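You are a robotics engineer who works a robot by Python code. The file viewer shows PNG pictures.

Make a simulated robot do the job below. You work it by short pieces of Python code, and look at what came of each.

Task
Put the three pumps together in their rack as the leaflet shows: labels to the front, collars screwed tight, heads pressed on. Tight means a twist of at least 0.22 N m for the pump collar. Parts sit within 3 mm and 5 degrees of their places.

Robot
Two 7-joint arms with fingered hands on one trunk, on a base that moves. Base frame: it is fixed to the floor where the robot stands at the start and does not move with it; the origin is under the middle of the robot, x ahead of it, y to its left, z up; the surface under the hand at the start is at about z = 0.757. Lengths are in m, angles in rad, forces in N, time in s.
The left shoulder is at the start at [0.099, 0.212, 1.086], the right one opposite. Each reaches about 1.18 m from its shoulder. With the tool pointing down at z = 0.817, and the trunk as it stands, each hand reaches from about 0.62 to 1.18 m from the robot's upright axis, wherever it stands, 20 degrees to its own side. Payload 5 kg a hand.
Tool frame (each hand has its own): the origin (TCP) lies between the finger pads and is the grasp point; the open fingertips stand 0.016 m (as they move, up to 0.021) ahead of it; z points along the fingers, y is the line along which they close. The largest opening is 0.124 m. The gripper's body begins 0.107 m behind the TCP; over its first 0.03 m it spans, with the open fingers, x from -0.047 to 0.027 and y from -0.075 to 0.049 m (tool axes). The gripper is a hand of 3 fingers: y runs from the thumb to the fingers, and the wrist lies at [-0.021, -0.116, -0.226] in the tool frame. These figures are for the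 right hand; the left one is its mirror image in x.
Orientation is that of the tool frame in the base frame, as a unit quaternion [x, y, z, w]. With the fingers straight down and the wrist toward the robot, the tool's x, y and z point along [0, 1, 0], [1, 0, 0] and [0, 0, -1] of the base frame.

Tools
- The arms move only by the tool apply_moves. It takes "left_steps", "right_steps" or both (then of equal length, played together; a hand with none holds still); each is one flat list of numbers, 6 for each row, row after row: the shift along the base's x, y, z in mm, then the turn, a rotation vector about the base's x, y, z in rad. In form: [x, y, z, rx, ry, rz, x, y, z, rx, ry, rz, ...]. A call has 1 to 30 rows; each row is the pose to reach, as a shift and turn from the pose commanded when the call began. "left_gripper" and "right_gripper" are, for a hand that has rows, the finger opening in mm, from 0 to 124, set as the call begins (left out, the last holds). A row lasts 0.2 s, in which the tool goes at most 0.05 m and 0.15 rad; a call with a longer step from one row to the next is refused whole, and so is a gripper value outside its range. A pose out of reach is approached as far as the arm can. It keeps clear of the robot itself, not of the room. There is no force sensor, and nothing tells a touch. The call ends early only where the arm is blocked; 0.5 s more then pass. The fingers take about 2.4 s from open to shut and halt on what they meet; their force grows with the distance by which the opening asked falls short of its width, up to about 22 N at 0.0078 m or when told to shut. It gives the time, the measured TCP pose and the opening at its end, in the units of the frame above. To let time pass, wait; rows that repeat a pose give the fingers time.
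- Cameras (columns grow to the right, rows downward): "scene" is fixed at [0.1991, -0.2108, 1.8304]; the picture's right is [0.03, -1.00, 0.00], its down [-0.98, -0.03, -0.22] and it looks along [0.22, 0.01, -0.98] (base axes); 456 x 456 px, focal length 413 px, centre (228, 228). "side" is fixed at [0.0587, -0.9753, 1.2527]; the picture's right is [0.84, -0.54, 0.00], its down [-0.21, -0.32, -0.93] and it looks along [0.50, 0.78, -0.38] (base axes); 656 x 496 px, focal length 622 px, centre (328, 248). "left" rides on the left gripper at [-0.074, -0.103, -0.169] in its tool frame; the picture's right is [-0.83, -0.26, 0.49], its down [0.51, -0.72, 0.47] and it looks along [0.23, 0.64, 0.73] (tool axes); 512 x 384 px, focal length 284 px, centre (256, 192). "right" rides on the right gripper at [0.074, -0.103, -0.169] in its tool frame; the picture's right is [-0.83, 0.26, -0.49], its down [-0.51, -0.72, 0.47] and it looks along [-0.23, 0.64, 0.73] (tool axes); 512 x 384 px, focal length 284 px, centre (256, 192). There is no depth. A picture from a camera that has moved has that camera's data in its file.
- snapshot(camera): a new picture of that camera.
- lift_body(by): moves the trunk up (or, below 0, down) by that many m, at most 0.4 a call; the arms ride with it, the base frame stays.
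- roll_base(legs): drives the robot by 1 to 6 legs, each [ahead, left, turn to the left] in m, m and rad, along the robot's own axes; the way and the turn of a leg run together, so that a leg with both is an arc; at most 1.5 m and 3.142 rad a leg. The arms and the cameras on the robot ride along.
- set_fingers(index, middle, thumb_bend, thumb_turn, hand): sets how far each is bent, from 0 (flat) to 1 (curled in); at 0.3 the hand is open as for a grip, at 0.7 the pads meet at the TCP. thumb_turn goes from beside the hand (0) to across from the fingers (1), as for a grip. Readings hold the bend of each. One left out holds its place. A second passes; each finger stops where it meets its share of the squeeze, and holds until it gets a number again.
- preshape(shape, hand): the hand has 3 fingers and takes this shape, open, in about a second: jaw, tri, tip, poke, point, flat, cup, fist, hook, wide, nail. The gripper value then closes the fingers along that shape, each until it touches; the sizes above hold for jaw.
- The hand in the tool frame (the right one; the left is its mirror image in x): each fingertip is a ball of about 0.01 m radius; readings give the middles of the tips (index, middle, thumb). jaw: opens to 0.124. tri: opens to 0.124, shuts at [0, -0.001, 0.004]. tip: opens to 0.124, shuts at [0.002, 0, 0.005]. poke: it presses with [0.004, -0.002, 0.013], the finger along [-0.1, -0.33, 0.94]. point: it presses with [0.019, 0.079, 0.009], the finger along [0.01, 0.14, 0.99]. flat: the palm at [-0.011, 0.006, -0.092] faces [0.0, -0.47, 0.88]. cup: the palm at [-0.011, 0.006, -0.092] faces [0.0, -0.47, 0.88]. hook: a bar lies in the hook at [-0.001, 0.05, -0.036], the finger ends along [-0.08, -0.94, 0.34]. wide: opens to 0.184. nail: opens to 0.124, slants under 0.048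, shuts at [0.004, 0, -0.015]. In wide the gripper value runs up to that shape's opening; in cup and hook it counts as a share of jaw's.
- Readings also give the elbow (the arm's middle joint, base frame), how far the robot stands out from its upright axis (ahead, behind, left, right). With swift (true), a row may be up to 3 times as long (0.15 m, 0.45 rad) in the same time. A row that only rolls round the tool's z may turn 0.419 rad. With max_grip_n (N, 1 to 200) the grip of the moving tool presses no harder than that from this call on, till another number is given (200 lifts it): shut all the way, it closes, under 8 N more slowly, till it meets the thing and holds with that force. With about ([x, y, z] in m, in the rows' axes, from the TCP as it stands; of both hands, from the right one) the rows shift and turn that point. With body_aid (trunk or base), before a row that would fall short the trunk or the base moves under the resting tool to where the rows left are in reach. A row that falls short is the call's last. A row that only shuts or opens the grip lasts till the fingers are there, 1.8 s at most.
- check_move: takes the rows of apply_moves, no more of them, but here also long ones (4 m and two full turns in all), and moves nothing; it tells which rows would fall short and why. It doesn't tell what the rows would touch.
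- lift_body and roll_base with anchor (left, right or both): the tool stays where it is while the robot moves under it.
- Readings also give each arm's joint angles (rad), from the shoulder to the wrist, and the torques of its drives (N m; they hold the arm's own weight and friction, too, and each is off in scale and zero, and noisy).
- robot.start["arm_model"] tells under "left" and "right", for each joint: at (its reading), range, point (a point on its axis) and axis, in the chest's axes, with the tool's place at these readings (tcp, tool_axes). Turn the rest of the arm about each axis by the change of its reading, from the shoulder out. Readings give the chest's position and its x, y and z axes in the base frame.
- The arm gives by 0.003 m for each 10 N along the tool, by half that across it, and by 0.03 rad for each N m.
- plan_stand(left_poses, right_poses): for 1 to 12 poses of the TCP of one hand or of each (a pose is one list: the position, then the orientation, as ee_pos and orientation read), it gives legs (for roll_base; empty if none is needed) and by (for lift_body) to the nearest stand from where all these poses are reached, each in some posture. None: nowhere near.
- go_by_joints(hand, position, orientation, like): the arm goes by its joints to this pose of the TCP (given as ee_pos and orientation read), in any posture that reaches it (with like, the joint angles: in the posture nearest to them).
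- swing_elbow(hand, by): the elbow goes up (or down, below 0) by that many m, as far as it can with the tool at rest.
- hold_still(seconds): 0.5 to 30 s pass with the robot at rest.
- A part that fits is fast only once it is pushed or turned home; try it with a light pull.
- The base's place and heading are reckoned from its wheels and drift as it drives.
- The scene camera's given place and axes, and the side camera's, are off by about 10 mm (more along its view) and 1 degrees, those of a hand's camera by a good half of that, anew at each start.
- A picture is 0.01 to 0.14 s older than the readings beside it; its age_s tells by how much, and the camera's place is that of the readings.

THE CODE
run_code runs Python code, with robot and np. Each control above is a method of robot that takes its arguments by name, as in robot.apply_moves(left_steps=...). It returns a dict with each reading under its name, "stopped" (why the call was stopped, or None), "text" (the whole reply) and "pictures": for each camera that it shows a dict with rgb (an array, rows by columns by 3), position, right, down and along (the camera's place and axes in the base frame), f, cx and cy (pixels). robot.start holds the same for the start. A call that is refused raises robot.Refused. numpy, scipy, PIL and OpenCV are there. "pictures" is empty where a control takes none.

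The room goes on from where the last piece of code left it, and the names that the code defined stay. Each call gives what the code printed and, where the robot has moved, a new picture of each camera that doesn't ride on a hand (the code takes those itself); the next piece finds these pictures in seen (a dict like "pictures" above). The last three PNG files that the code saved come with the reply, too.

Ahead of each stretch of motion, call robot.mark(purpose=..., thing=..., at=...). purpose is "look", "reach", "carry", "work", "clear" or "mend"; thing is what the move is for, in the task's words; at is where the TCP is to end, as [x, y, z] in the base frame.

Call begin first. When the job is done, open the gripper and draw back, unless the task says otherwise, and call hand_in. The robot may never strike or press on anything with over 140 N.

Request:
begin()

```text
The code runs in /workdir/runs/start0.
time_s: 0.0
left_ee_pos: [0.6933, -0.0148, 0.9989]
left_orientation: [0.707, 0.707, 0.0, -0.001]
left_gripper_width: 0.124
left_shape: jaw
left_bend: [0.3, 0.3, 0.3, 0.97]
left_fingertips: [[-0.0092, 0.071, 0.0037], [0.0159, 0.0718, 0.0051], [0.0001, -0.0717, 0.0024]]
left_joint angles: [1.934, 0.414, -0.942, 2.051, 0.853, -2.011, 1.197]
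left_joint torques: [41.41, 1.54, 14.84, 5.94, -1.41, 0.22, -0.06]
left_elbow: [0.5344, 0.378, 0.9864]
right_ee_pos: [0.5172, -0.4634, 1.0793]
right_orientation: [0.707, 0.707, 0.0, 0.0]
right_gripper_width: 0.1237
right_shape: jaw
right_bend: [0.3, 0.3, 0.3, 0.97]
right_fingertips: [[0.0093, 0.071, 0.0047], [-0.0163, 0.0723, 0.0055], [-0.0005, -0.0721, 0.0018]]
right_joint angles: [1.213, 2.218, -0.382, 2.251, 1.897, -0.855, 0.449]
right_joint torques: [5.77, 25.06, 15.3, -8.57, -0.21, 1.12, 0.45]
right_elbow: [-0.0254, -0.601, 1.3379]
trunk travel left (down, up): [-0.275, 0.288]
robot x, y, heading: [0.0003, -0.0009, -0.001]
stands out: [0.789, 0.297, 0.466, 0.694]
chest position: [0.0827, -0.0012, 1.0987]
chest axes: [[0.8074, 0.0, -0.59], [0.0, 1.0, 0.0], [0.59, 0.0, 0.8074]]
at 0 s; pictures: scene, side
```

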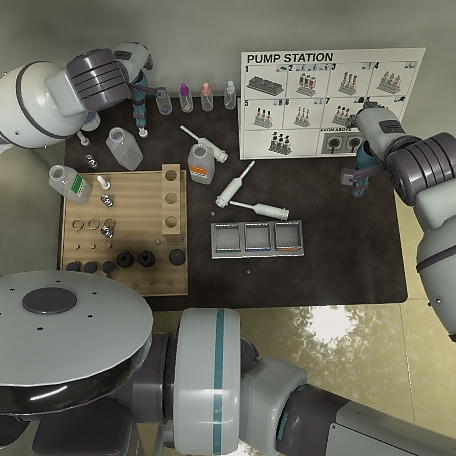

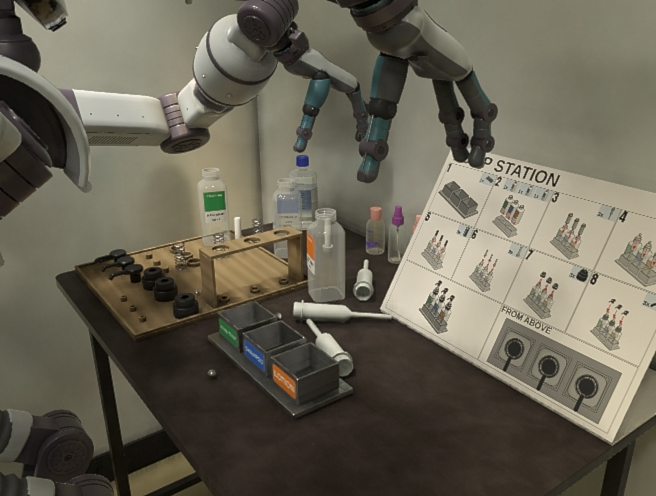

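```python
from PIL import Image
import os, json
print(os.getcwd())
print(robot.start.keys())
print(robot.start['pictures'].keys())
def save(p,name,scale=1,box=None):
    im=Image.fromarray(p['rgb'] if isinstance(p,dict) else p)
    if box: im=im.crop(box)
    if scale!=1: im=im.resize((int(im.width*scale),int(im.height*scale)),Image.LANCZOS)
    im.save(name)
S0={}
for c in ['scene','side','left','right']:
    r=robot.snapshot(camera=c)
    S0[c]=r['pictures'][c]
    print(c,{k:v for k,v in S0[c].items() if k!='rgb'})
save(S0['scene'],'scene.png',3)
save(S0['left'],'left.png',2)
save(S0['right'],'right.png',2)
print(robot.start['arm_model'])
```

```text
/workdir/runs/start0
dict_keys(['stopped', 'text', 'time_s', 'left_ee_pos', 'left_orientation', 'left_gripper_width', 'left_shape', 'left_bend', 'left_fingertips', 'left_joint angles', 'left_joint torques', 'left_elbow', 'right_ee_pos', 'right_orientation', 'right_gripper_width', 'right_shape', 'right_bend', 'right_fingertips', 'right_joint angles', 'right_joint torques', 'right_elbow', 'trunk travel left (down, up)', 'robot x, y, heading', 'stands out', 'chest position', 'chest axes', 'pictures', 'arm_model'])
dict_keys(['scene', 'right', 'left', 'side'])
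scene {'position': array([ 0.1991, -0.2108,  1.8304]), 'right': array([ 0.0279, -0.9996,  0.    ]), 'down': array([-0.9757, -0.0273, -0.2173]), 'along': array([ 0.2172,  0.0061, -0.9761]), 'f': 412.8, 'cx': 228.0, 'cy': 228.0, 'age_s': 0.025}
side {'position': array([ 0.0587, -0.9753,  1.2527]), 'right': array([ 0.8407, -0.5416,  0.    ]), 'down': array([-0.2053, -0.3188, -0.9253]), 'along': array([ 0.5011,  0.7779, -0.3792]), 'f': 621.7, 'cx': 328.0, 'cy': 248.0, 'age_s': 0.037}
left {'position': array([ 0.5923, -0.0899,  1.1687]), 'right': array([-0.2619, -0.8299, -0.4927]), 'down': array([-0.7223,  0.5071, -0.4702]), 'along': array([ 0.6401,  0.2328, -0.7322]), 'f': 283.5, 'cx': 256.0, 'cy': 192.0, 'age_s': 0.037}
right {'position': array([ 0.4124, -0.3891,  1.2493]), 'right': array([ 0.2629, -0.8303,  0.4914]), 'down': array([-0.7219, -0.5072, -0.4707]), 'along': array([ 0.64  , -0.231 , -0.7328]), 'f': 283.5, 'cx': 256.0, 'cy': 192.0, 'age_s': 0.036}
{'left': {'at': [1.93452, 0.41399, -0.943, 2.05111, 0.85277, -2.0101, 1.19799], 'range': [[-1.15192, 2.96706], [-0.40143, 2.56563], [-2.56563, 2.56563], [0.03491, 2.51327], [-2.86234, 2.86234], [-2.00713, 2.00713], [-3.00197, 3.00197]], 'point': [[0.02, 0.1279, 0.0], [0.02, 0.2117, 0.0], [0.1428, 0.2694, 0.0467], [0.4327, 0.3775, 0.1797], [0.4176, 0.2589, 0.2631], [0.3243, 0.0058, 0.395], [0.3769, 0.0058, 0.379]], 'axis': [[0.0, -1.0, 0.0], [-0.3558, 0.0, 0.9346], [-0.8556, -0.4022, -0.3257], [0.5087, -0.5378, -0.6723], [0.3109, 0.8429, -0.4391], [-0.27, -0.3646, -0.8912], [-0.957, -0.0004, 0.2901]], 'slides': [False, False, False, False, False, False, False], 'tcp': [0.5508, -0.0155, 0.2812], 'tool_axes': [[-0.0005, 1.0, -0.0003], [0.8076, 0.0006, 0.5897], [0.5897, 0.0001, -0.8076]]}, 'right': {'at': [1.21213, 2.21744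, -0.38293, 2.25165, 1.8977, -0.85504, 0.44925], 'range': [[-1.15192, 2.96706], [-0.40143, 2.56563], [-2.56563, 2.56563], [0.03491, 2.51327], [-2.86234, 2.86234], [-2.00713, 2.00713], [-3.00197, 3.00197]], 'point': [[0.02, -0.128, 0.0], [0.02, -0.2117, 0.0], [-0.061, -0.3263, 0.0303], [-0.2282, -0.6016, 0.1286], [-0.1137, -0.5827, 0.2168], [0.134, -0.4844, 0.3551], [0.1867, -0.4844, 0.3392]], 'axis': [[0.0, -1.0, 0.0], [-0.3509, 0.0, -0.9364], [-0.5643, -0.7981, 0.2115], [-0.5621, 0.5589, 0.6096], [0.8251, 0.3275, 0.4605], [0.1258, -0.901, 0.4152], [0.9571, 0.0001, -0.2898]], 'slides': [False, False, False, False, False, False, False], 'tcp': [0.3606, -0.463, 0.2413], 'tool_axes': [[0.0, 1.0, 0.0004], [0.8074, -0.0003, 0.5899], [0.5899, 0.0003, -0.8074]]}}
at 0 s; pictures: scene.png, left.png, right.png
```

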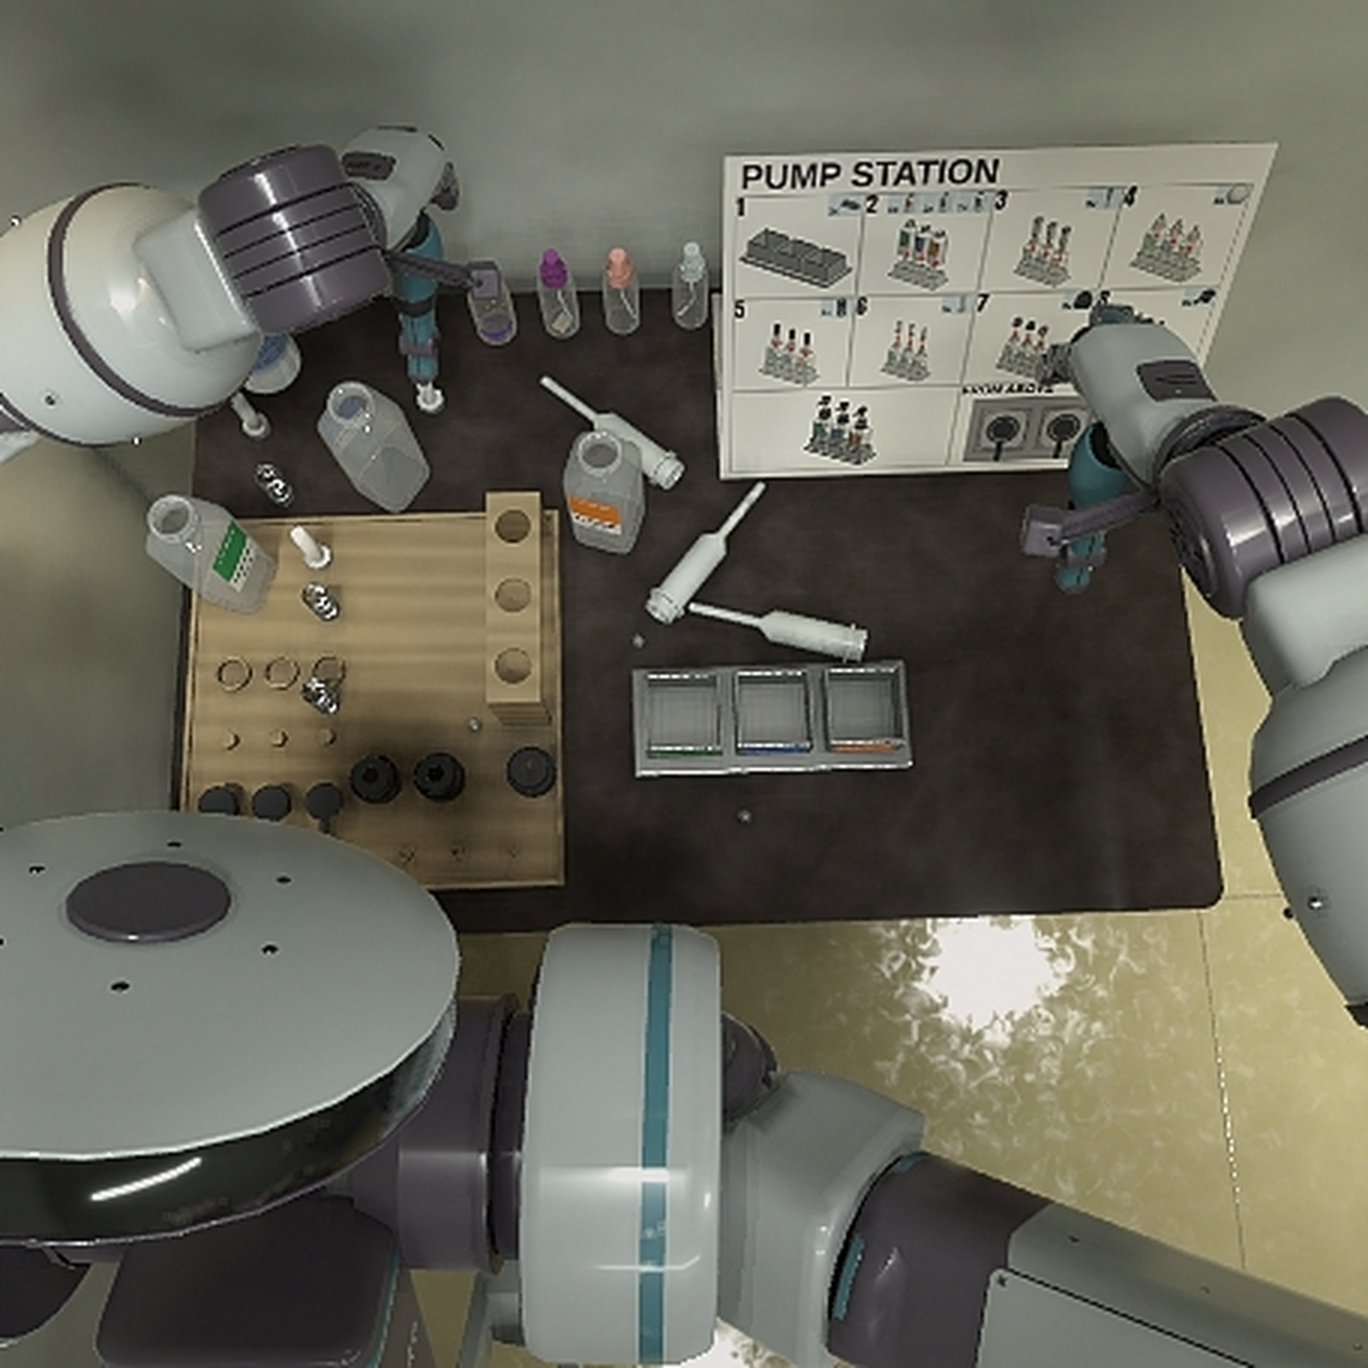

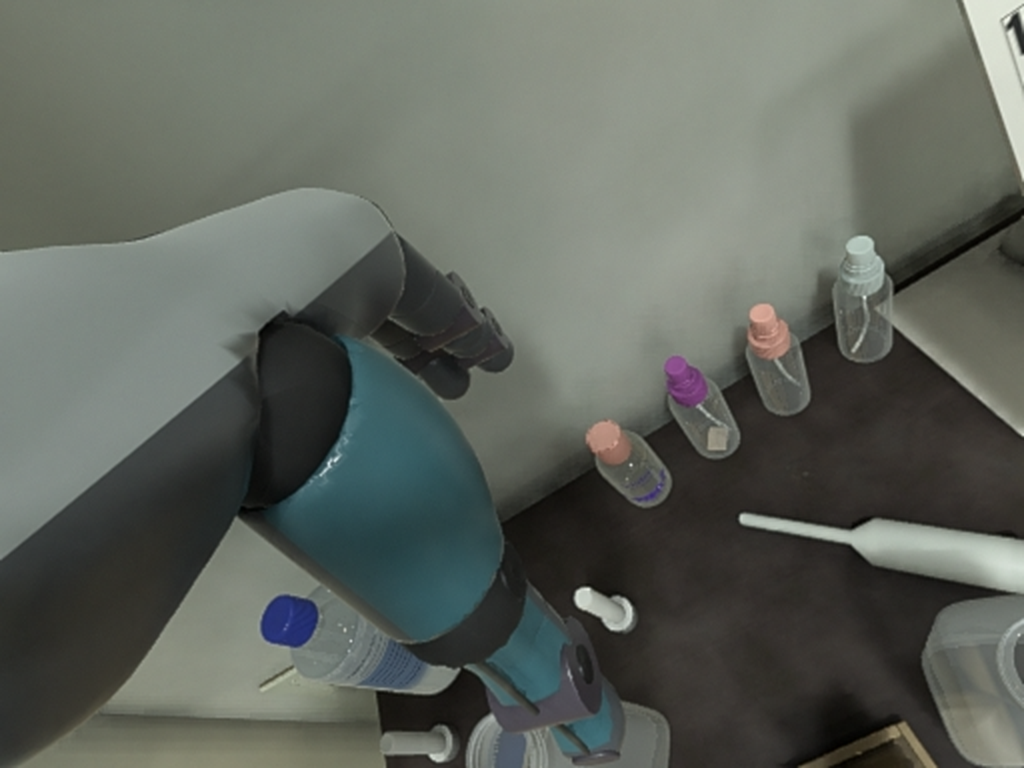

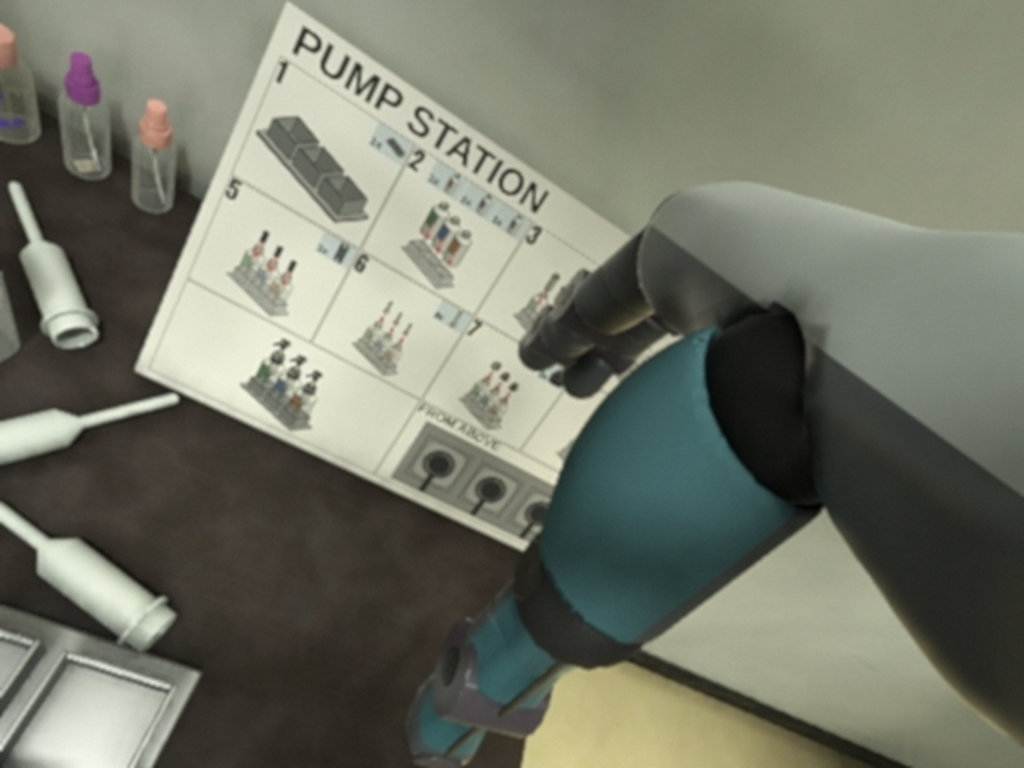

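```python
save(S0['side'],'a.png',4,(370,140,656,450))
save(S0['side'],'b.png',4,(60,140,420,420))
save(S0['scene'],'c.png',6,(40,100,310,300))
```

```text
at 0 s; pictures: a.png, b.png, c.png
```

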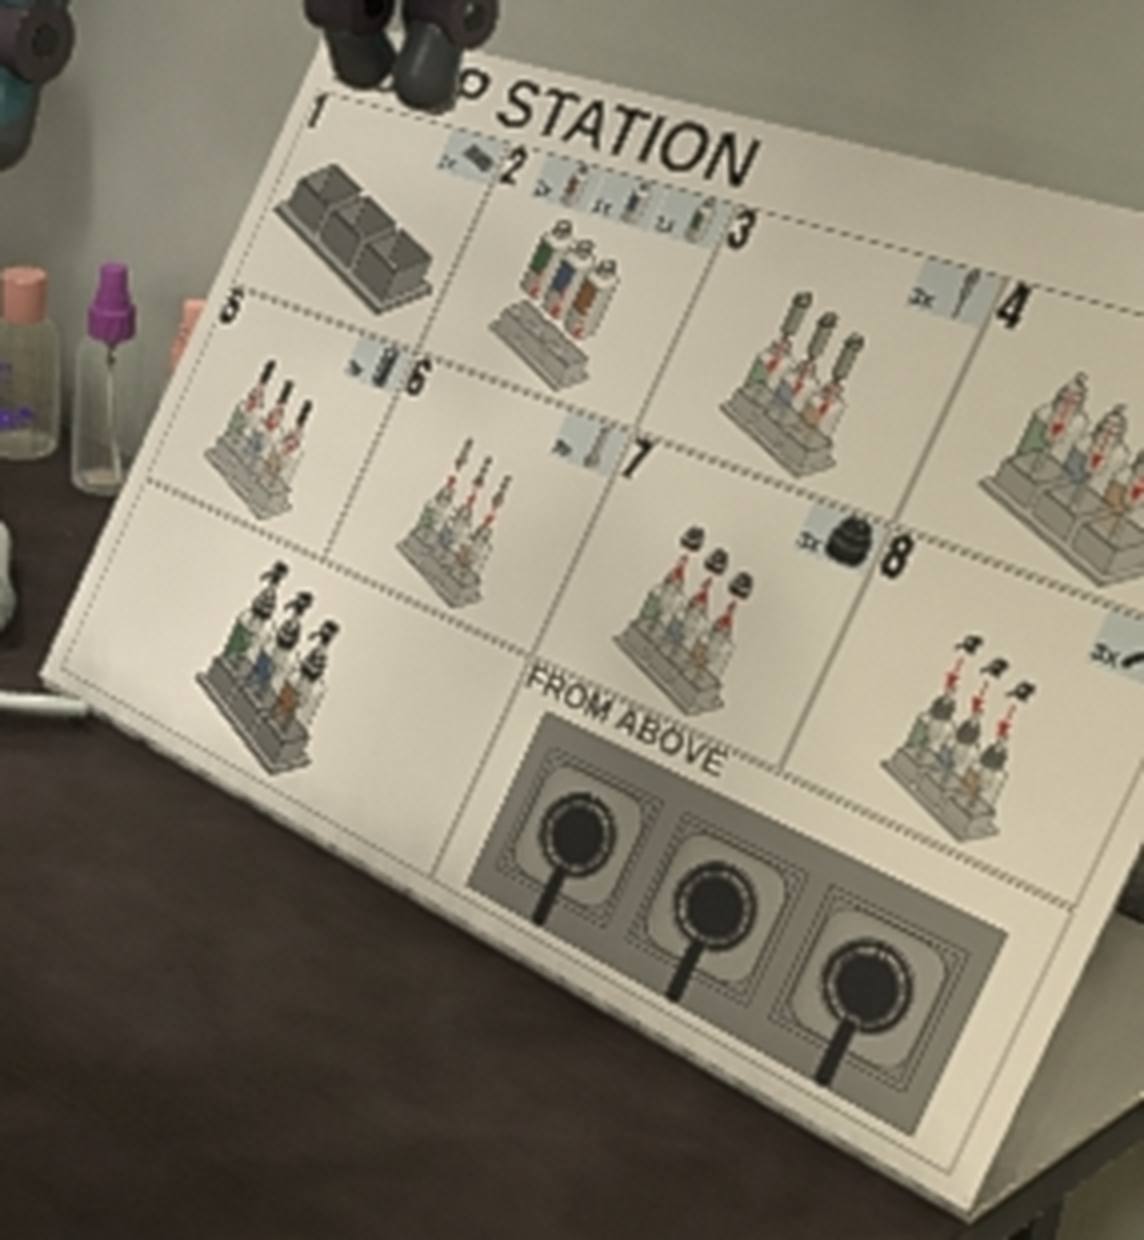

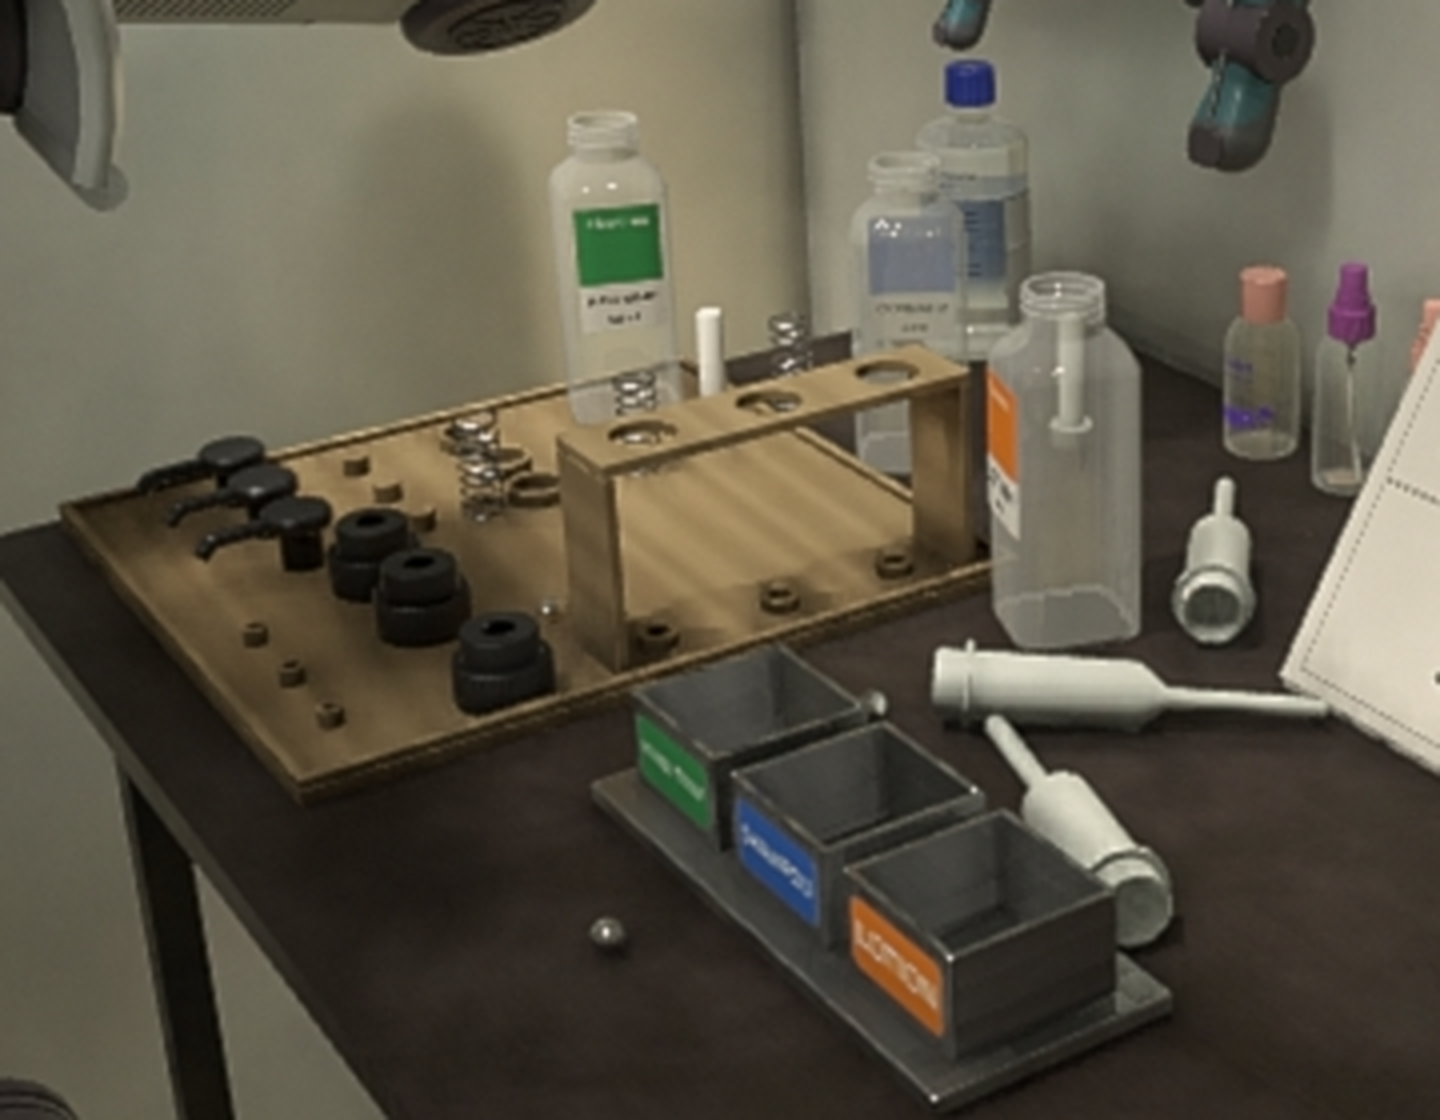

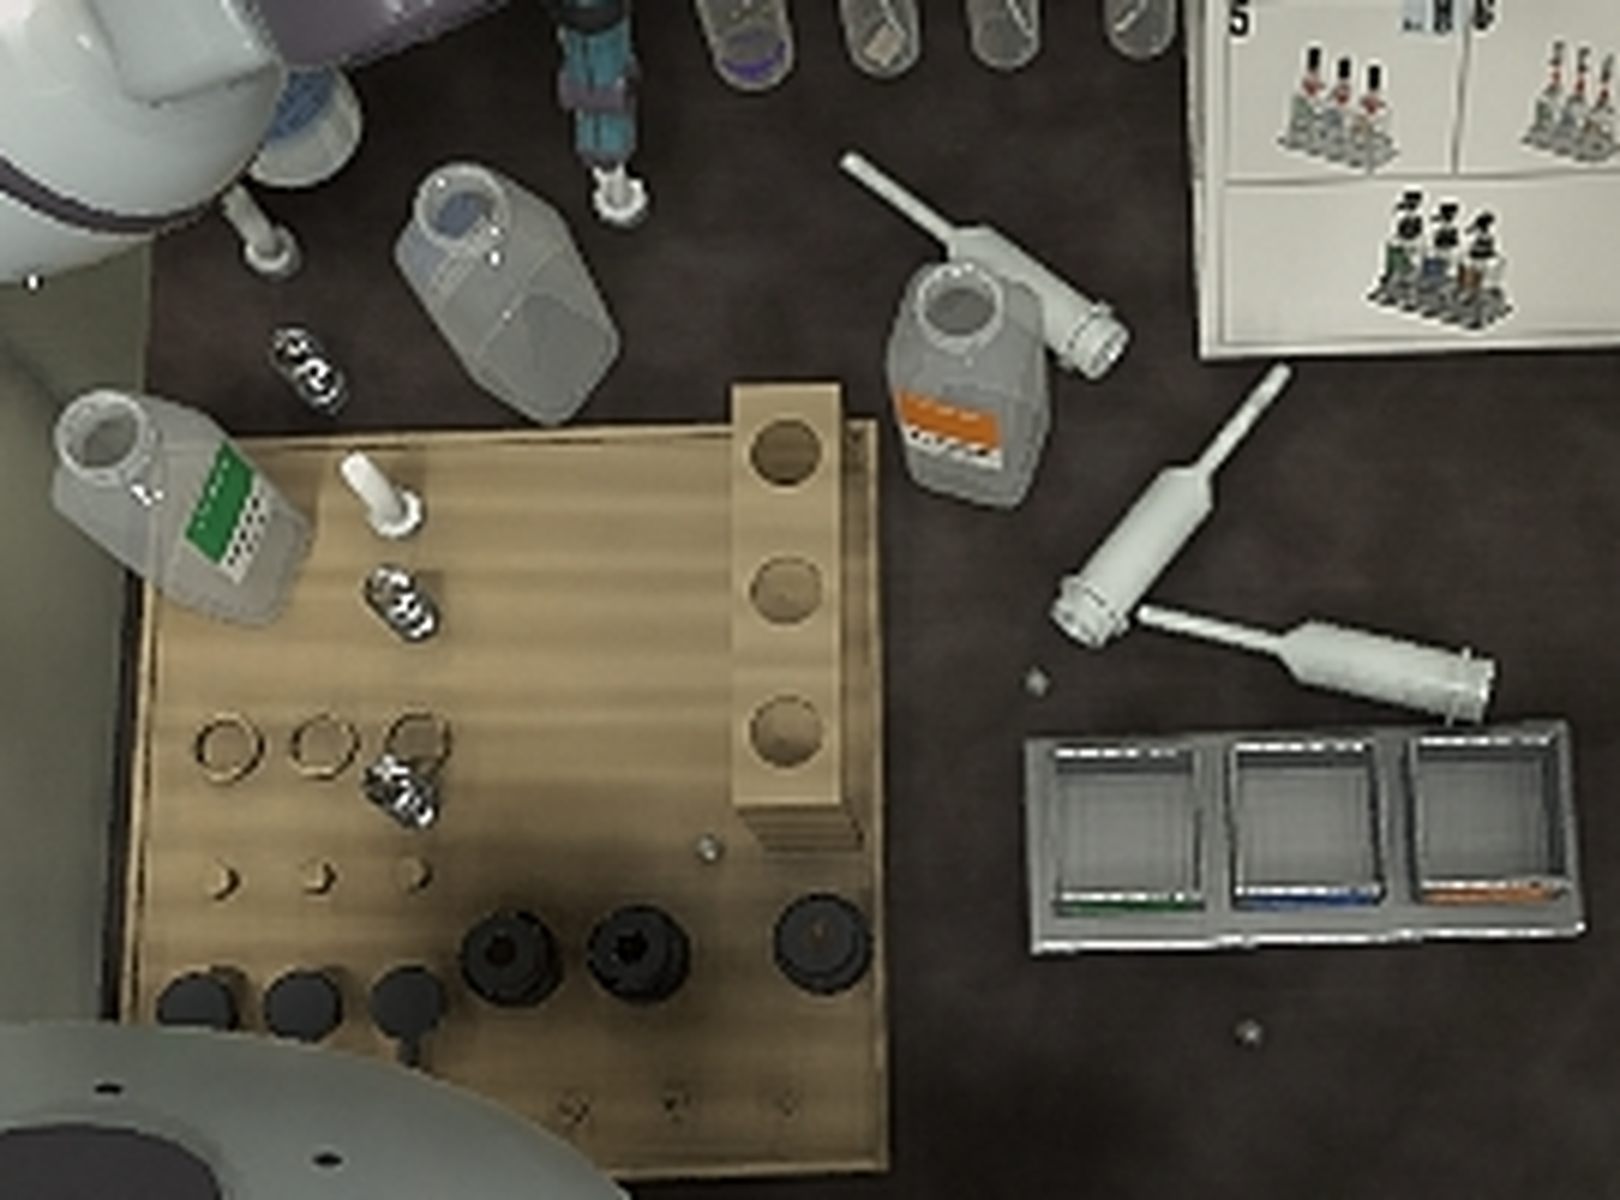

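```python
import time
from scipy.spatial.transform import Rotation as Rot
from scipy.optimize import least_squares
import cv2
from PIL import ImageDraw
np.set_printoptions(precision=4,suppress=True,linewidth=160)
def camR(p): 
    M=np.array([p['right'],p['down'],p['along']]).T
    U,_,Vt=np.linalg.svd(M); return U@Vt
def ray(p,u,v):
    d=camR(p)@np.array([(u-p['cx'])/p['f'],(v-p['cy'])/p['f'],1.0]); return d/np.linalg.norm(d)
def onz(p,u,v,z):
    d=ray(p,u,v); return p['position']+d*(z-p['position'][2])/d[2]
def proj(p,X):
    X=np.asarray(X,float); c=(X-p['position'])@camR(p)
    return np.stack([p['cx']+p['f']*c[...,0]/c[...,2],p['cy']+p['f']*c[...,1]/c[...,2]],-1)
def tri(obs):
    A=np.zeros((3,3));b=np.zeros(3)
    for p,u,v in obs:
        d=ray(p,u,v);M=np.eye(3)-np.outer(d,d);A+=M;b+=M@p['position']
    X=np.linalg.solve(A,b)
    return X,[np.round(proj(p,X)-[u,v],1) for p,u,v in obs]
sc=lambda x,y:(S0['scene'],40+x/6,100+y/6)
sd=lambda x,y:(S0['side'],60+x/4,140+y/4)
pts={'ballfront':[sc(1249,1031),sd(607,933)],'ballmid':[sc(1036,682),sd(874,704)],'balltray':[sc(707,848),sd(548,609)],
'neck_or':[sc(958,298),sd(1063,284)],'neck_gr':[sc(102,437),sd(603,120)],'neck_bl':[sc(460,205),sd(904,160)],
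'hole1':[sc(786,731),sd(643,433)],'hole2':[sc(786,590),sd(769,401)],'hole3':[sc(786,451),sd(887,371)],
'rackFL':[sc(1032,943),sd(592,788)],'rackFR':[sc(1583,928),sd(935,1097)],'rackBR':[sc(1566,720),sd(1171,993)],
'tip1':[sc(848,158),sd(1226,482)],'tip2':[sc(1283,370),sd(1327,710)],'tip3':[sc(1141,612),sd(990,720)],
'col1':[sc(500,950),sd(371,519)],'col2':[sc(630,946),sd(420,558)],'col3':[sc(820,935),sd(497,625)],
'head1':[sc(193,1004),sd(232,449)],'head2':[sc(300,1003),sd(265,478)],'head3':[sc(407,998),sd(298,511)],
'pist_tray':[sc(354,462),sd(708,311)],
'trayFR':[sc(888,1168),sd(301,788)]}
for k,o in pts.items(): print(k,*tri(o))
```

```text
ballfront [ 0.3234 -0.2601  0.7563] [array([ 0.1, -0.3]), array([-0.5,  0.1])]
ballmid [ 0.48   -0.1631  0.7563] [array([ 0.5, -1.3]), array([-2.2,  0.7])]
balltray [ 0.3967 -0.0213  0.7643] [array([ 0.2, -0.5]), array([-0.8,  0.2])]
neck_or [ 0.5949 -0.1329  0.9106] [array([ 0.3, -0.7]), array([-1. ,  0.4])]
neck_gr [0.5256 0.1973 0.9171] [array([ 0.4, -1. ]), array([-1.2,  0.3])]
neck_bl [0.6296 0.0682 0.9108] [array([ 0.4, -0.9]), array([-1.1,  0.4])]
hole1 [ 0.4286 -0.0665  0.8567] [array([ 0.2, -0.5]), array([-0.8,  0.2])]
hole2 [ 0.4882 -0.0634  0.8571] [array([ 0.3, -0.7]), array([-1.1,  0.3])]
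hole3 [ 0.5481 -0.06    0.8575] [array([ 0.3, -0.7]), array([-1.1,  0.3])]
rackFL [ 0.3585 -0.1644  0.7568] [array([ 0., -0.]), array([-0.,  0.])]
rackFR [ 0.3728 -0.4054  0.7585] [array([ 0.2, -0.4]), array([-0.9,  0.3])]
rackBR [ 0.4671 -0.3995  0.7581] [array([ 0.3, -0.7]), array([-1.5,  0.5])]
tip1 [ 0.7295 -0.0669  0.7625] [array([ 0.7, -1.4]), array([-2.1,  0.8])]
tip2 [ 0.6314 -0.2721  0.7583] [array([ 0.7, -1.4]), array([-2.5,  0.9])]
tip3 [ 0.5107 -0.2087  0.7613] [array([ 0.3, -0.7]), array([-1.2,  0.4])]
col1 [0.346  0.059  0.7898] [array([ 0.2, -0.7]), array([-1. ,  0.2])]
col2 [0.3494 0.0037 0.7912] [array([ 0.2, -0.8]), array([-1.2,  0.3])]
col3 [ 0.3553 -0.0762  0.7911] [array([ 0.1, -0.4]), array([-0.6,  0.1])]
head1 [0.3195 0.1885 0.7847] [array([ 0.1, -0.4]), array([-0.6,  0.1])]
head2 [0.3218 0.1429 0.7852] [array([ 0.2, -0.7]), array([-1. ,  0.2])]
head3 [0.3246 0.0982 0.7843] [array([ 0.1, -0.4]), array([-0.6,  0.1])]
pist_tray [0.5475 0.1279 0.8301] [array([ 0.2, -0.6]), array([-0.8,  0.2])]
trayFR [ 0.2609 -0.1067  0.7591] [array([ 0.1, -0.6]), array([-1. ,  0.2])]
at 0 s; pictures: none, as the robot has not moved
```

```python
AM=robot.start['arm_model']
def rotv(a,t):
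    a=np.asarray(a,float);a=a/np.linalg.norm(a)
    K=np.array([[0,-a[2],a[1]],[a[2],0,-a[0]],[-a[1],a[0],0]])
    return np.eye(3)+np.sin(t)*K+(1-np.cos(t))*K@K
def orth(M):
    U,_,Vt=np.linalg.svd(M);return U@Vt
def fk(h,q,full=False):
    m=AM[h];R=np.eye(3);t=np.zeros(3);P=[];A=[]
    for i in range(7):
        p=np.array(m['point'][i]);a=np.array(m['axis'][i]);a=a/np.linalg.norm(a)
        P.append(R@p+t);A.append(R@a)
        Ri=rotv(a,q[i]-m['at'][i]);ti=p-Ri@p
        t=R@ti+t;R=R@Ri
    pos=R@np.array(m['tcp'])+t;Rt=R@orth(np.array(m['tool_axes']).T)
    if full: return pos,Rt,np.array(P),np.array(A)
    return pos,Rt
st=robot.start
Cp=np.array(st['chest position']);Cr=orth(np.array(st['chest axes']).T)
for h in ['left','right']:
    p,R,P,A=fk(h,st[h+'_joint angles'],True)
    print(h,Cp+Cr@p,Rot.from_matrix(Cr@R).as_quat());print(Cp+P@Cr.T);print(A@Cr.T)
    print('in tool',(P-p)@R, A@R)
RD=np.array([[0,1,0],[1,0,0],[0,0,-1.]]).T
def quat(R): return list(map(float,Rot.from_matrix(R).as_quat()))
def Rz(a): return rotv([0,0,1],np.radians(a))
def Ry(a): return rotv([0,1,0],np.radians(a))
def Rx(a): return rotv([1,0,0],np.radians(a))
qd=quat(RD)
print(robot.plan_stand(left_poses=[[0.32,0.19,0.78]+qd,[0.35,0.0,0.78]+qd,[0.66,0.2,0.78]+qd,[0.41,-0.2,0.95]+qd],right_poses=[[0.32,-0.26,0.76]+qd,[0.41,-0.36,0.95]+qd,[0.65,-0.16,0.77]+qd]))
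```

```text
left [ 0.6933 -0.0164  1.0008] [ 0.7069  0.7073 -0.0002 -0.0005]
[[0.0988 0.1267 1.0869]
 [0.0988 0.2105 1.0869]
 [0.2255 0.2682 1.0521]
 [0.538  0.3763 0.9883]
 [0.5751 0.2578 1.0646]
 [0.5777 0.0048 1.2264]
 [0.6107 0.0049 1.1824]]
[[ 0.     -1.      0.    ]
 [ 0.2646  0.      0.9643]
 [-0.8829 -0.4022  0.2423]
 [ 0.0141 -0.5385 -0.8425]
 [-0.0084  0.8424 -0.5387]
 [-0.7439 -0.3652 -0.5596]
 [-0.601  -0.0007  0.7993]]
in tool [[ 0.1434 -0.5945 -0.0854]
 [ 0.2272 -0.5944 -0.0854]
 [ 0.2848 -0.4677 -0.0507]
 [ 0.3928 -0.155   0.0128]
 [ 0.2743 -0.1181 -0.0636]
 [ 0.0214 -0.1158 -0.2255]
 [ 0.0214 -0.0828 -0.1815]] [[-1.     -0.0005 -0.0005]
 [ 0.0003  0.2636 -0.9646]
 [-0.4017 -0.8834 -0.2416]
 [-0.5389  0.0147  0.8422]
 [ 0.8422 -0.0074  0.5391]
 [-0.3651 -0.7435  0.5603]
 [ 0.     -0.6018 -0.7986]]
right [ 0.5165 -0.4646  1.0819] [0.7072 0.707  0.0003 0.0012]
[[ 0.0988 -0.1292  1.0869]
 [ 0.0988 -0.2129  1.0869]
 [ 0.0512 -0.3275  1.1592]
 [-0.026  -0.6026  1.3373]
 [ 0.1185 -0.5838  1.3412]
 [ 0.4002 -0.4856  1.3072]
 [ 0.4334 -0.4857  1.2634]]
[[ 0.     -1.      0.    ]
 [-0.8353  0.     -0.5498]
 [-0.3315 -0.7977  0.5038]
 [-0.0956  0.5595  0.8233]
 [ 0.9382  0.327  -0.1134]
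 [ 0.3457 -0.9007  0.263 ]
 [ 0.6036 -0.0012 -0.7973]]
in tool [[ 0.3352 -0.4177 -0.0063]
 [ 0.2515 -0.4177 -0.0062]
 [ 0.1368 -0.4651 -0.0785]
 [-0.1386 -0.5419 -0.2564]
 [-0.1197 -0.3974 -0.2601]
 [-0.0214 -0.1158 -0.2256]
 [-0.0214 -0.0827 -0.1816]] [[-1.      0.0004  0.0012]
 [ 0.0004 -0.8365  0.5479]
 [-0.7984 -0.3301 -0.5035]
 [ 0.5585 -0.094  -0.8241]
 [ 0.3275  0.9378  0.115 ]
 [-0.9009  0.3466 -0.2612]
 [ 0.      0.6018  0.7986]]
{'stopped': None, 'text': 'legs: [[-0.075, 0.0, 0.0]]\nby: 0.2', 'legs': [[-0.075, 0.0, 0.0]], 'by': 0.2, 'pictures': {}}
at 0 s; pictures: scene, side
```

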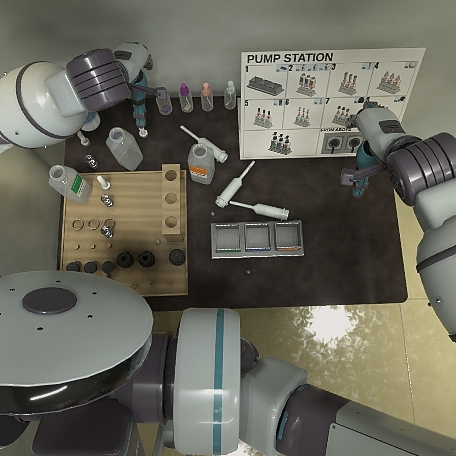

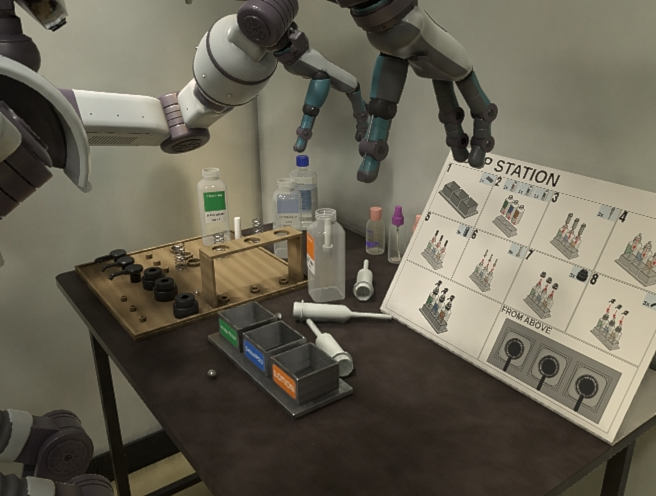

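```python
def vplane(p,uvs):
    out=[]
    for u,v in uvs:
        d=ray(p,u,v); out.append(d[:2]/np.linalg.norm(d[:2]))
    return p['position'][:2],np.mean(out,0),out
a=vplane(S0['scene'],[(95/3,450/3),(150/3,500/3)]);b=vplane(S0['side'],[(60+797/4,140+10/4),(60+810/4,140+320/4)])
t=np.linalg.solve(np.array([a[1],-b[1]]).T,b[0]-a[0]);print('corner',a[0]+t[0]*a[1],a[2],b[2])
for n,(u,v) in {'tFR':(1222,905),'tF':(460,930),'tB':(600,290),'tL':(195,440),'lfL':(720,478),'lfR':(1080,470)}.items(): print(n,onz(S0['scene'],u/3,v/3,0.757))
print('leaf top',tri([(S0['scene'],725/3,157/3),(S0['right'],290/2,3/2)]))
print('floor line',onz(S0['scene'],183/3,700/3,0.0),onz(S0['scene'],173/3,700/3,0.08))
for n,(x,y,z) in {'sp1':(325,393,.757),'sp2':(417,622,.762),'sp3':(418,810,.762),'p1':(270,255,.76),'p2':(620,200,.76),'p3':(395,513,.765),'water':(297,125,.757)}.items(): print(n,onz(*sc(x,y),z))
print(tri([sc(292,345),sd(790,320)]),tri([sc(385,583),sd(634,380)]),tri([sc(385,775),sd(475,422)]))
print(tri([sc(230,195),(S0['left'],388/2,743/2)]),tri([sd(1070,318),(S0['left'],587/2,598/2)]),tri([sd(970,68),(S0['left'],283/2,620/2)]))
save(S0['side'],'a.png',2)
```

```text
corner [0.8358 0.5893] [array([0.6237, 0.7817]), array([0.6217, 0.7833])] [array([0.4448, 0.8956]), array([0.4448, 0.8956])]
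tFR [ 0.2575 -0.6688  0.757 ]
tF [ 0.2184 -0.0197  0.757 ]
tB [ 0.8213 -0.1131  0.757 ]
tL [0.6573 0.2563 0.757 ]
lfL [ 0.6334 -0.2319  0.757 ]
lfR [ 0.6506 -0.564   0.757 ]
leaf top (array([ 0.7789, -0.2284,  1.0274]), [array([ 1.7, -1.6]), array([-4. ,  0.3])])
floor line [0.5605 0.5561 0.    ] [0.5443 0.537  0.08  ]
sp1 [0.6041 0.1696 0.757 ]
sp2 [0.4949 0.116  0.762 ]
sp3 [0.4092 0.1078 0.762 ]
p1 [0.67   0.2008 0.76  ]
p2 [0.7021 0.0404 0.76  ]
p3 [0.5447 0.1296 0.765 ]
water [0.7373 0.196  0.757 ]
(array([0.613 , 0.1708, 0.7993]), [array([ 0.4, -1. ]), array([-1.2,  0.4])]) (array([0.5011, 0.1177, 0.8057]), [array([ 0.2, -0.5]), array([-0.6,  0.2])]) (array([0.4163, 0.1104, 0.8043]), [array([ 0.1, -0.3]), array([-0.4,  0.1])])
(array([0.6899, 0.2136, 0.7857]), [array([-0.4, -0.8]), array([1.2, 1.2])]) (array([0.7045, 0.0215, 0.829 ]), [array([ 2. , -0.3]), array([-0.3,  3.6])]) (array([0.7405, 0.1784, 0.9199]), [array([2., 0.]), array([-1.4,  3.9])])
at 0 s; pictures: a.png
```

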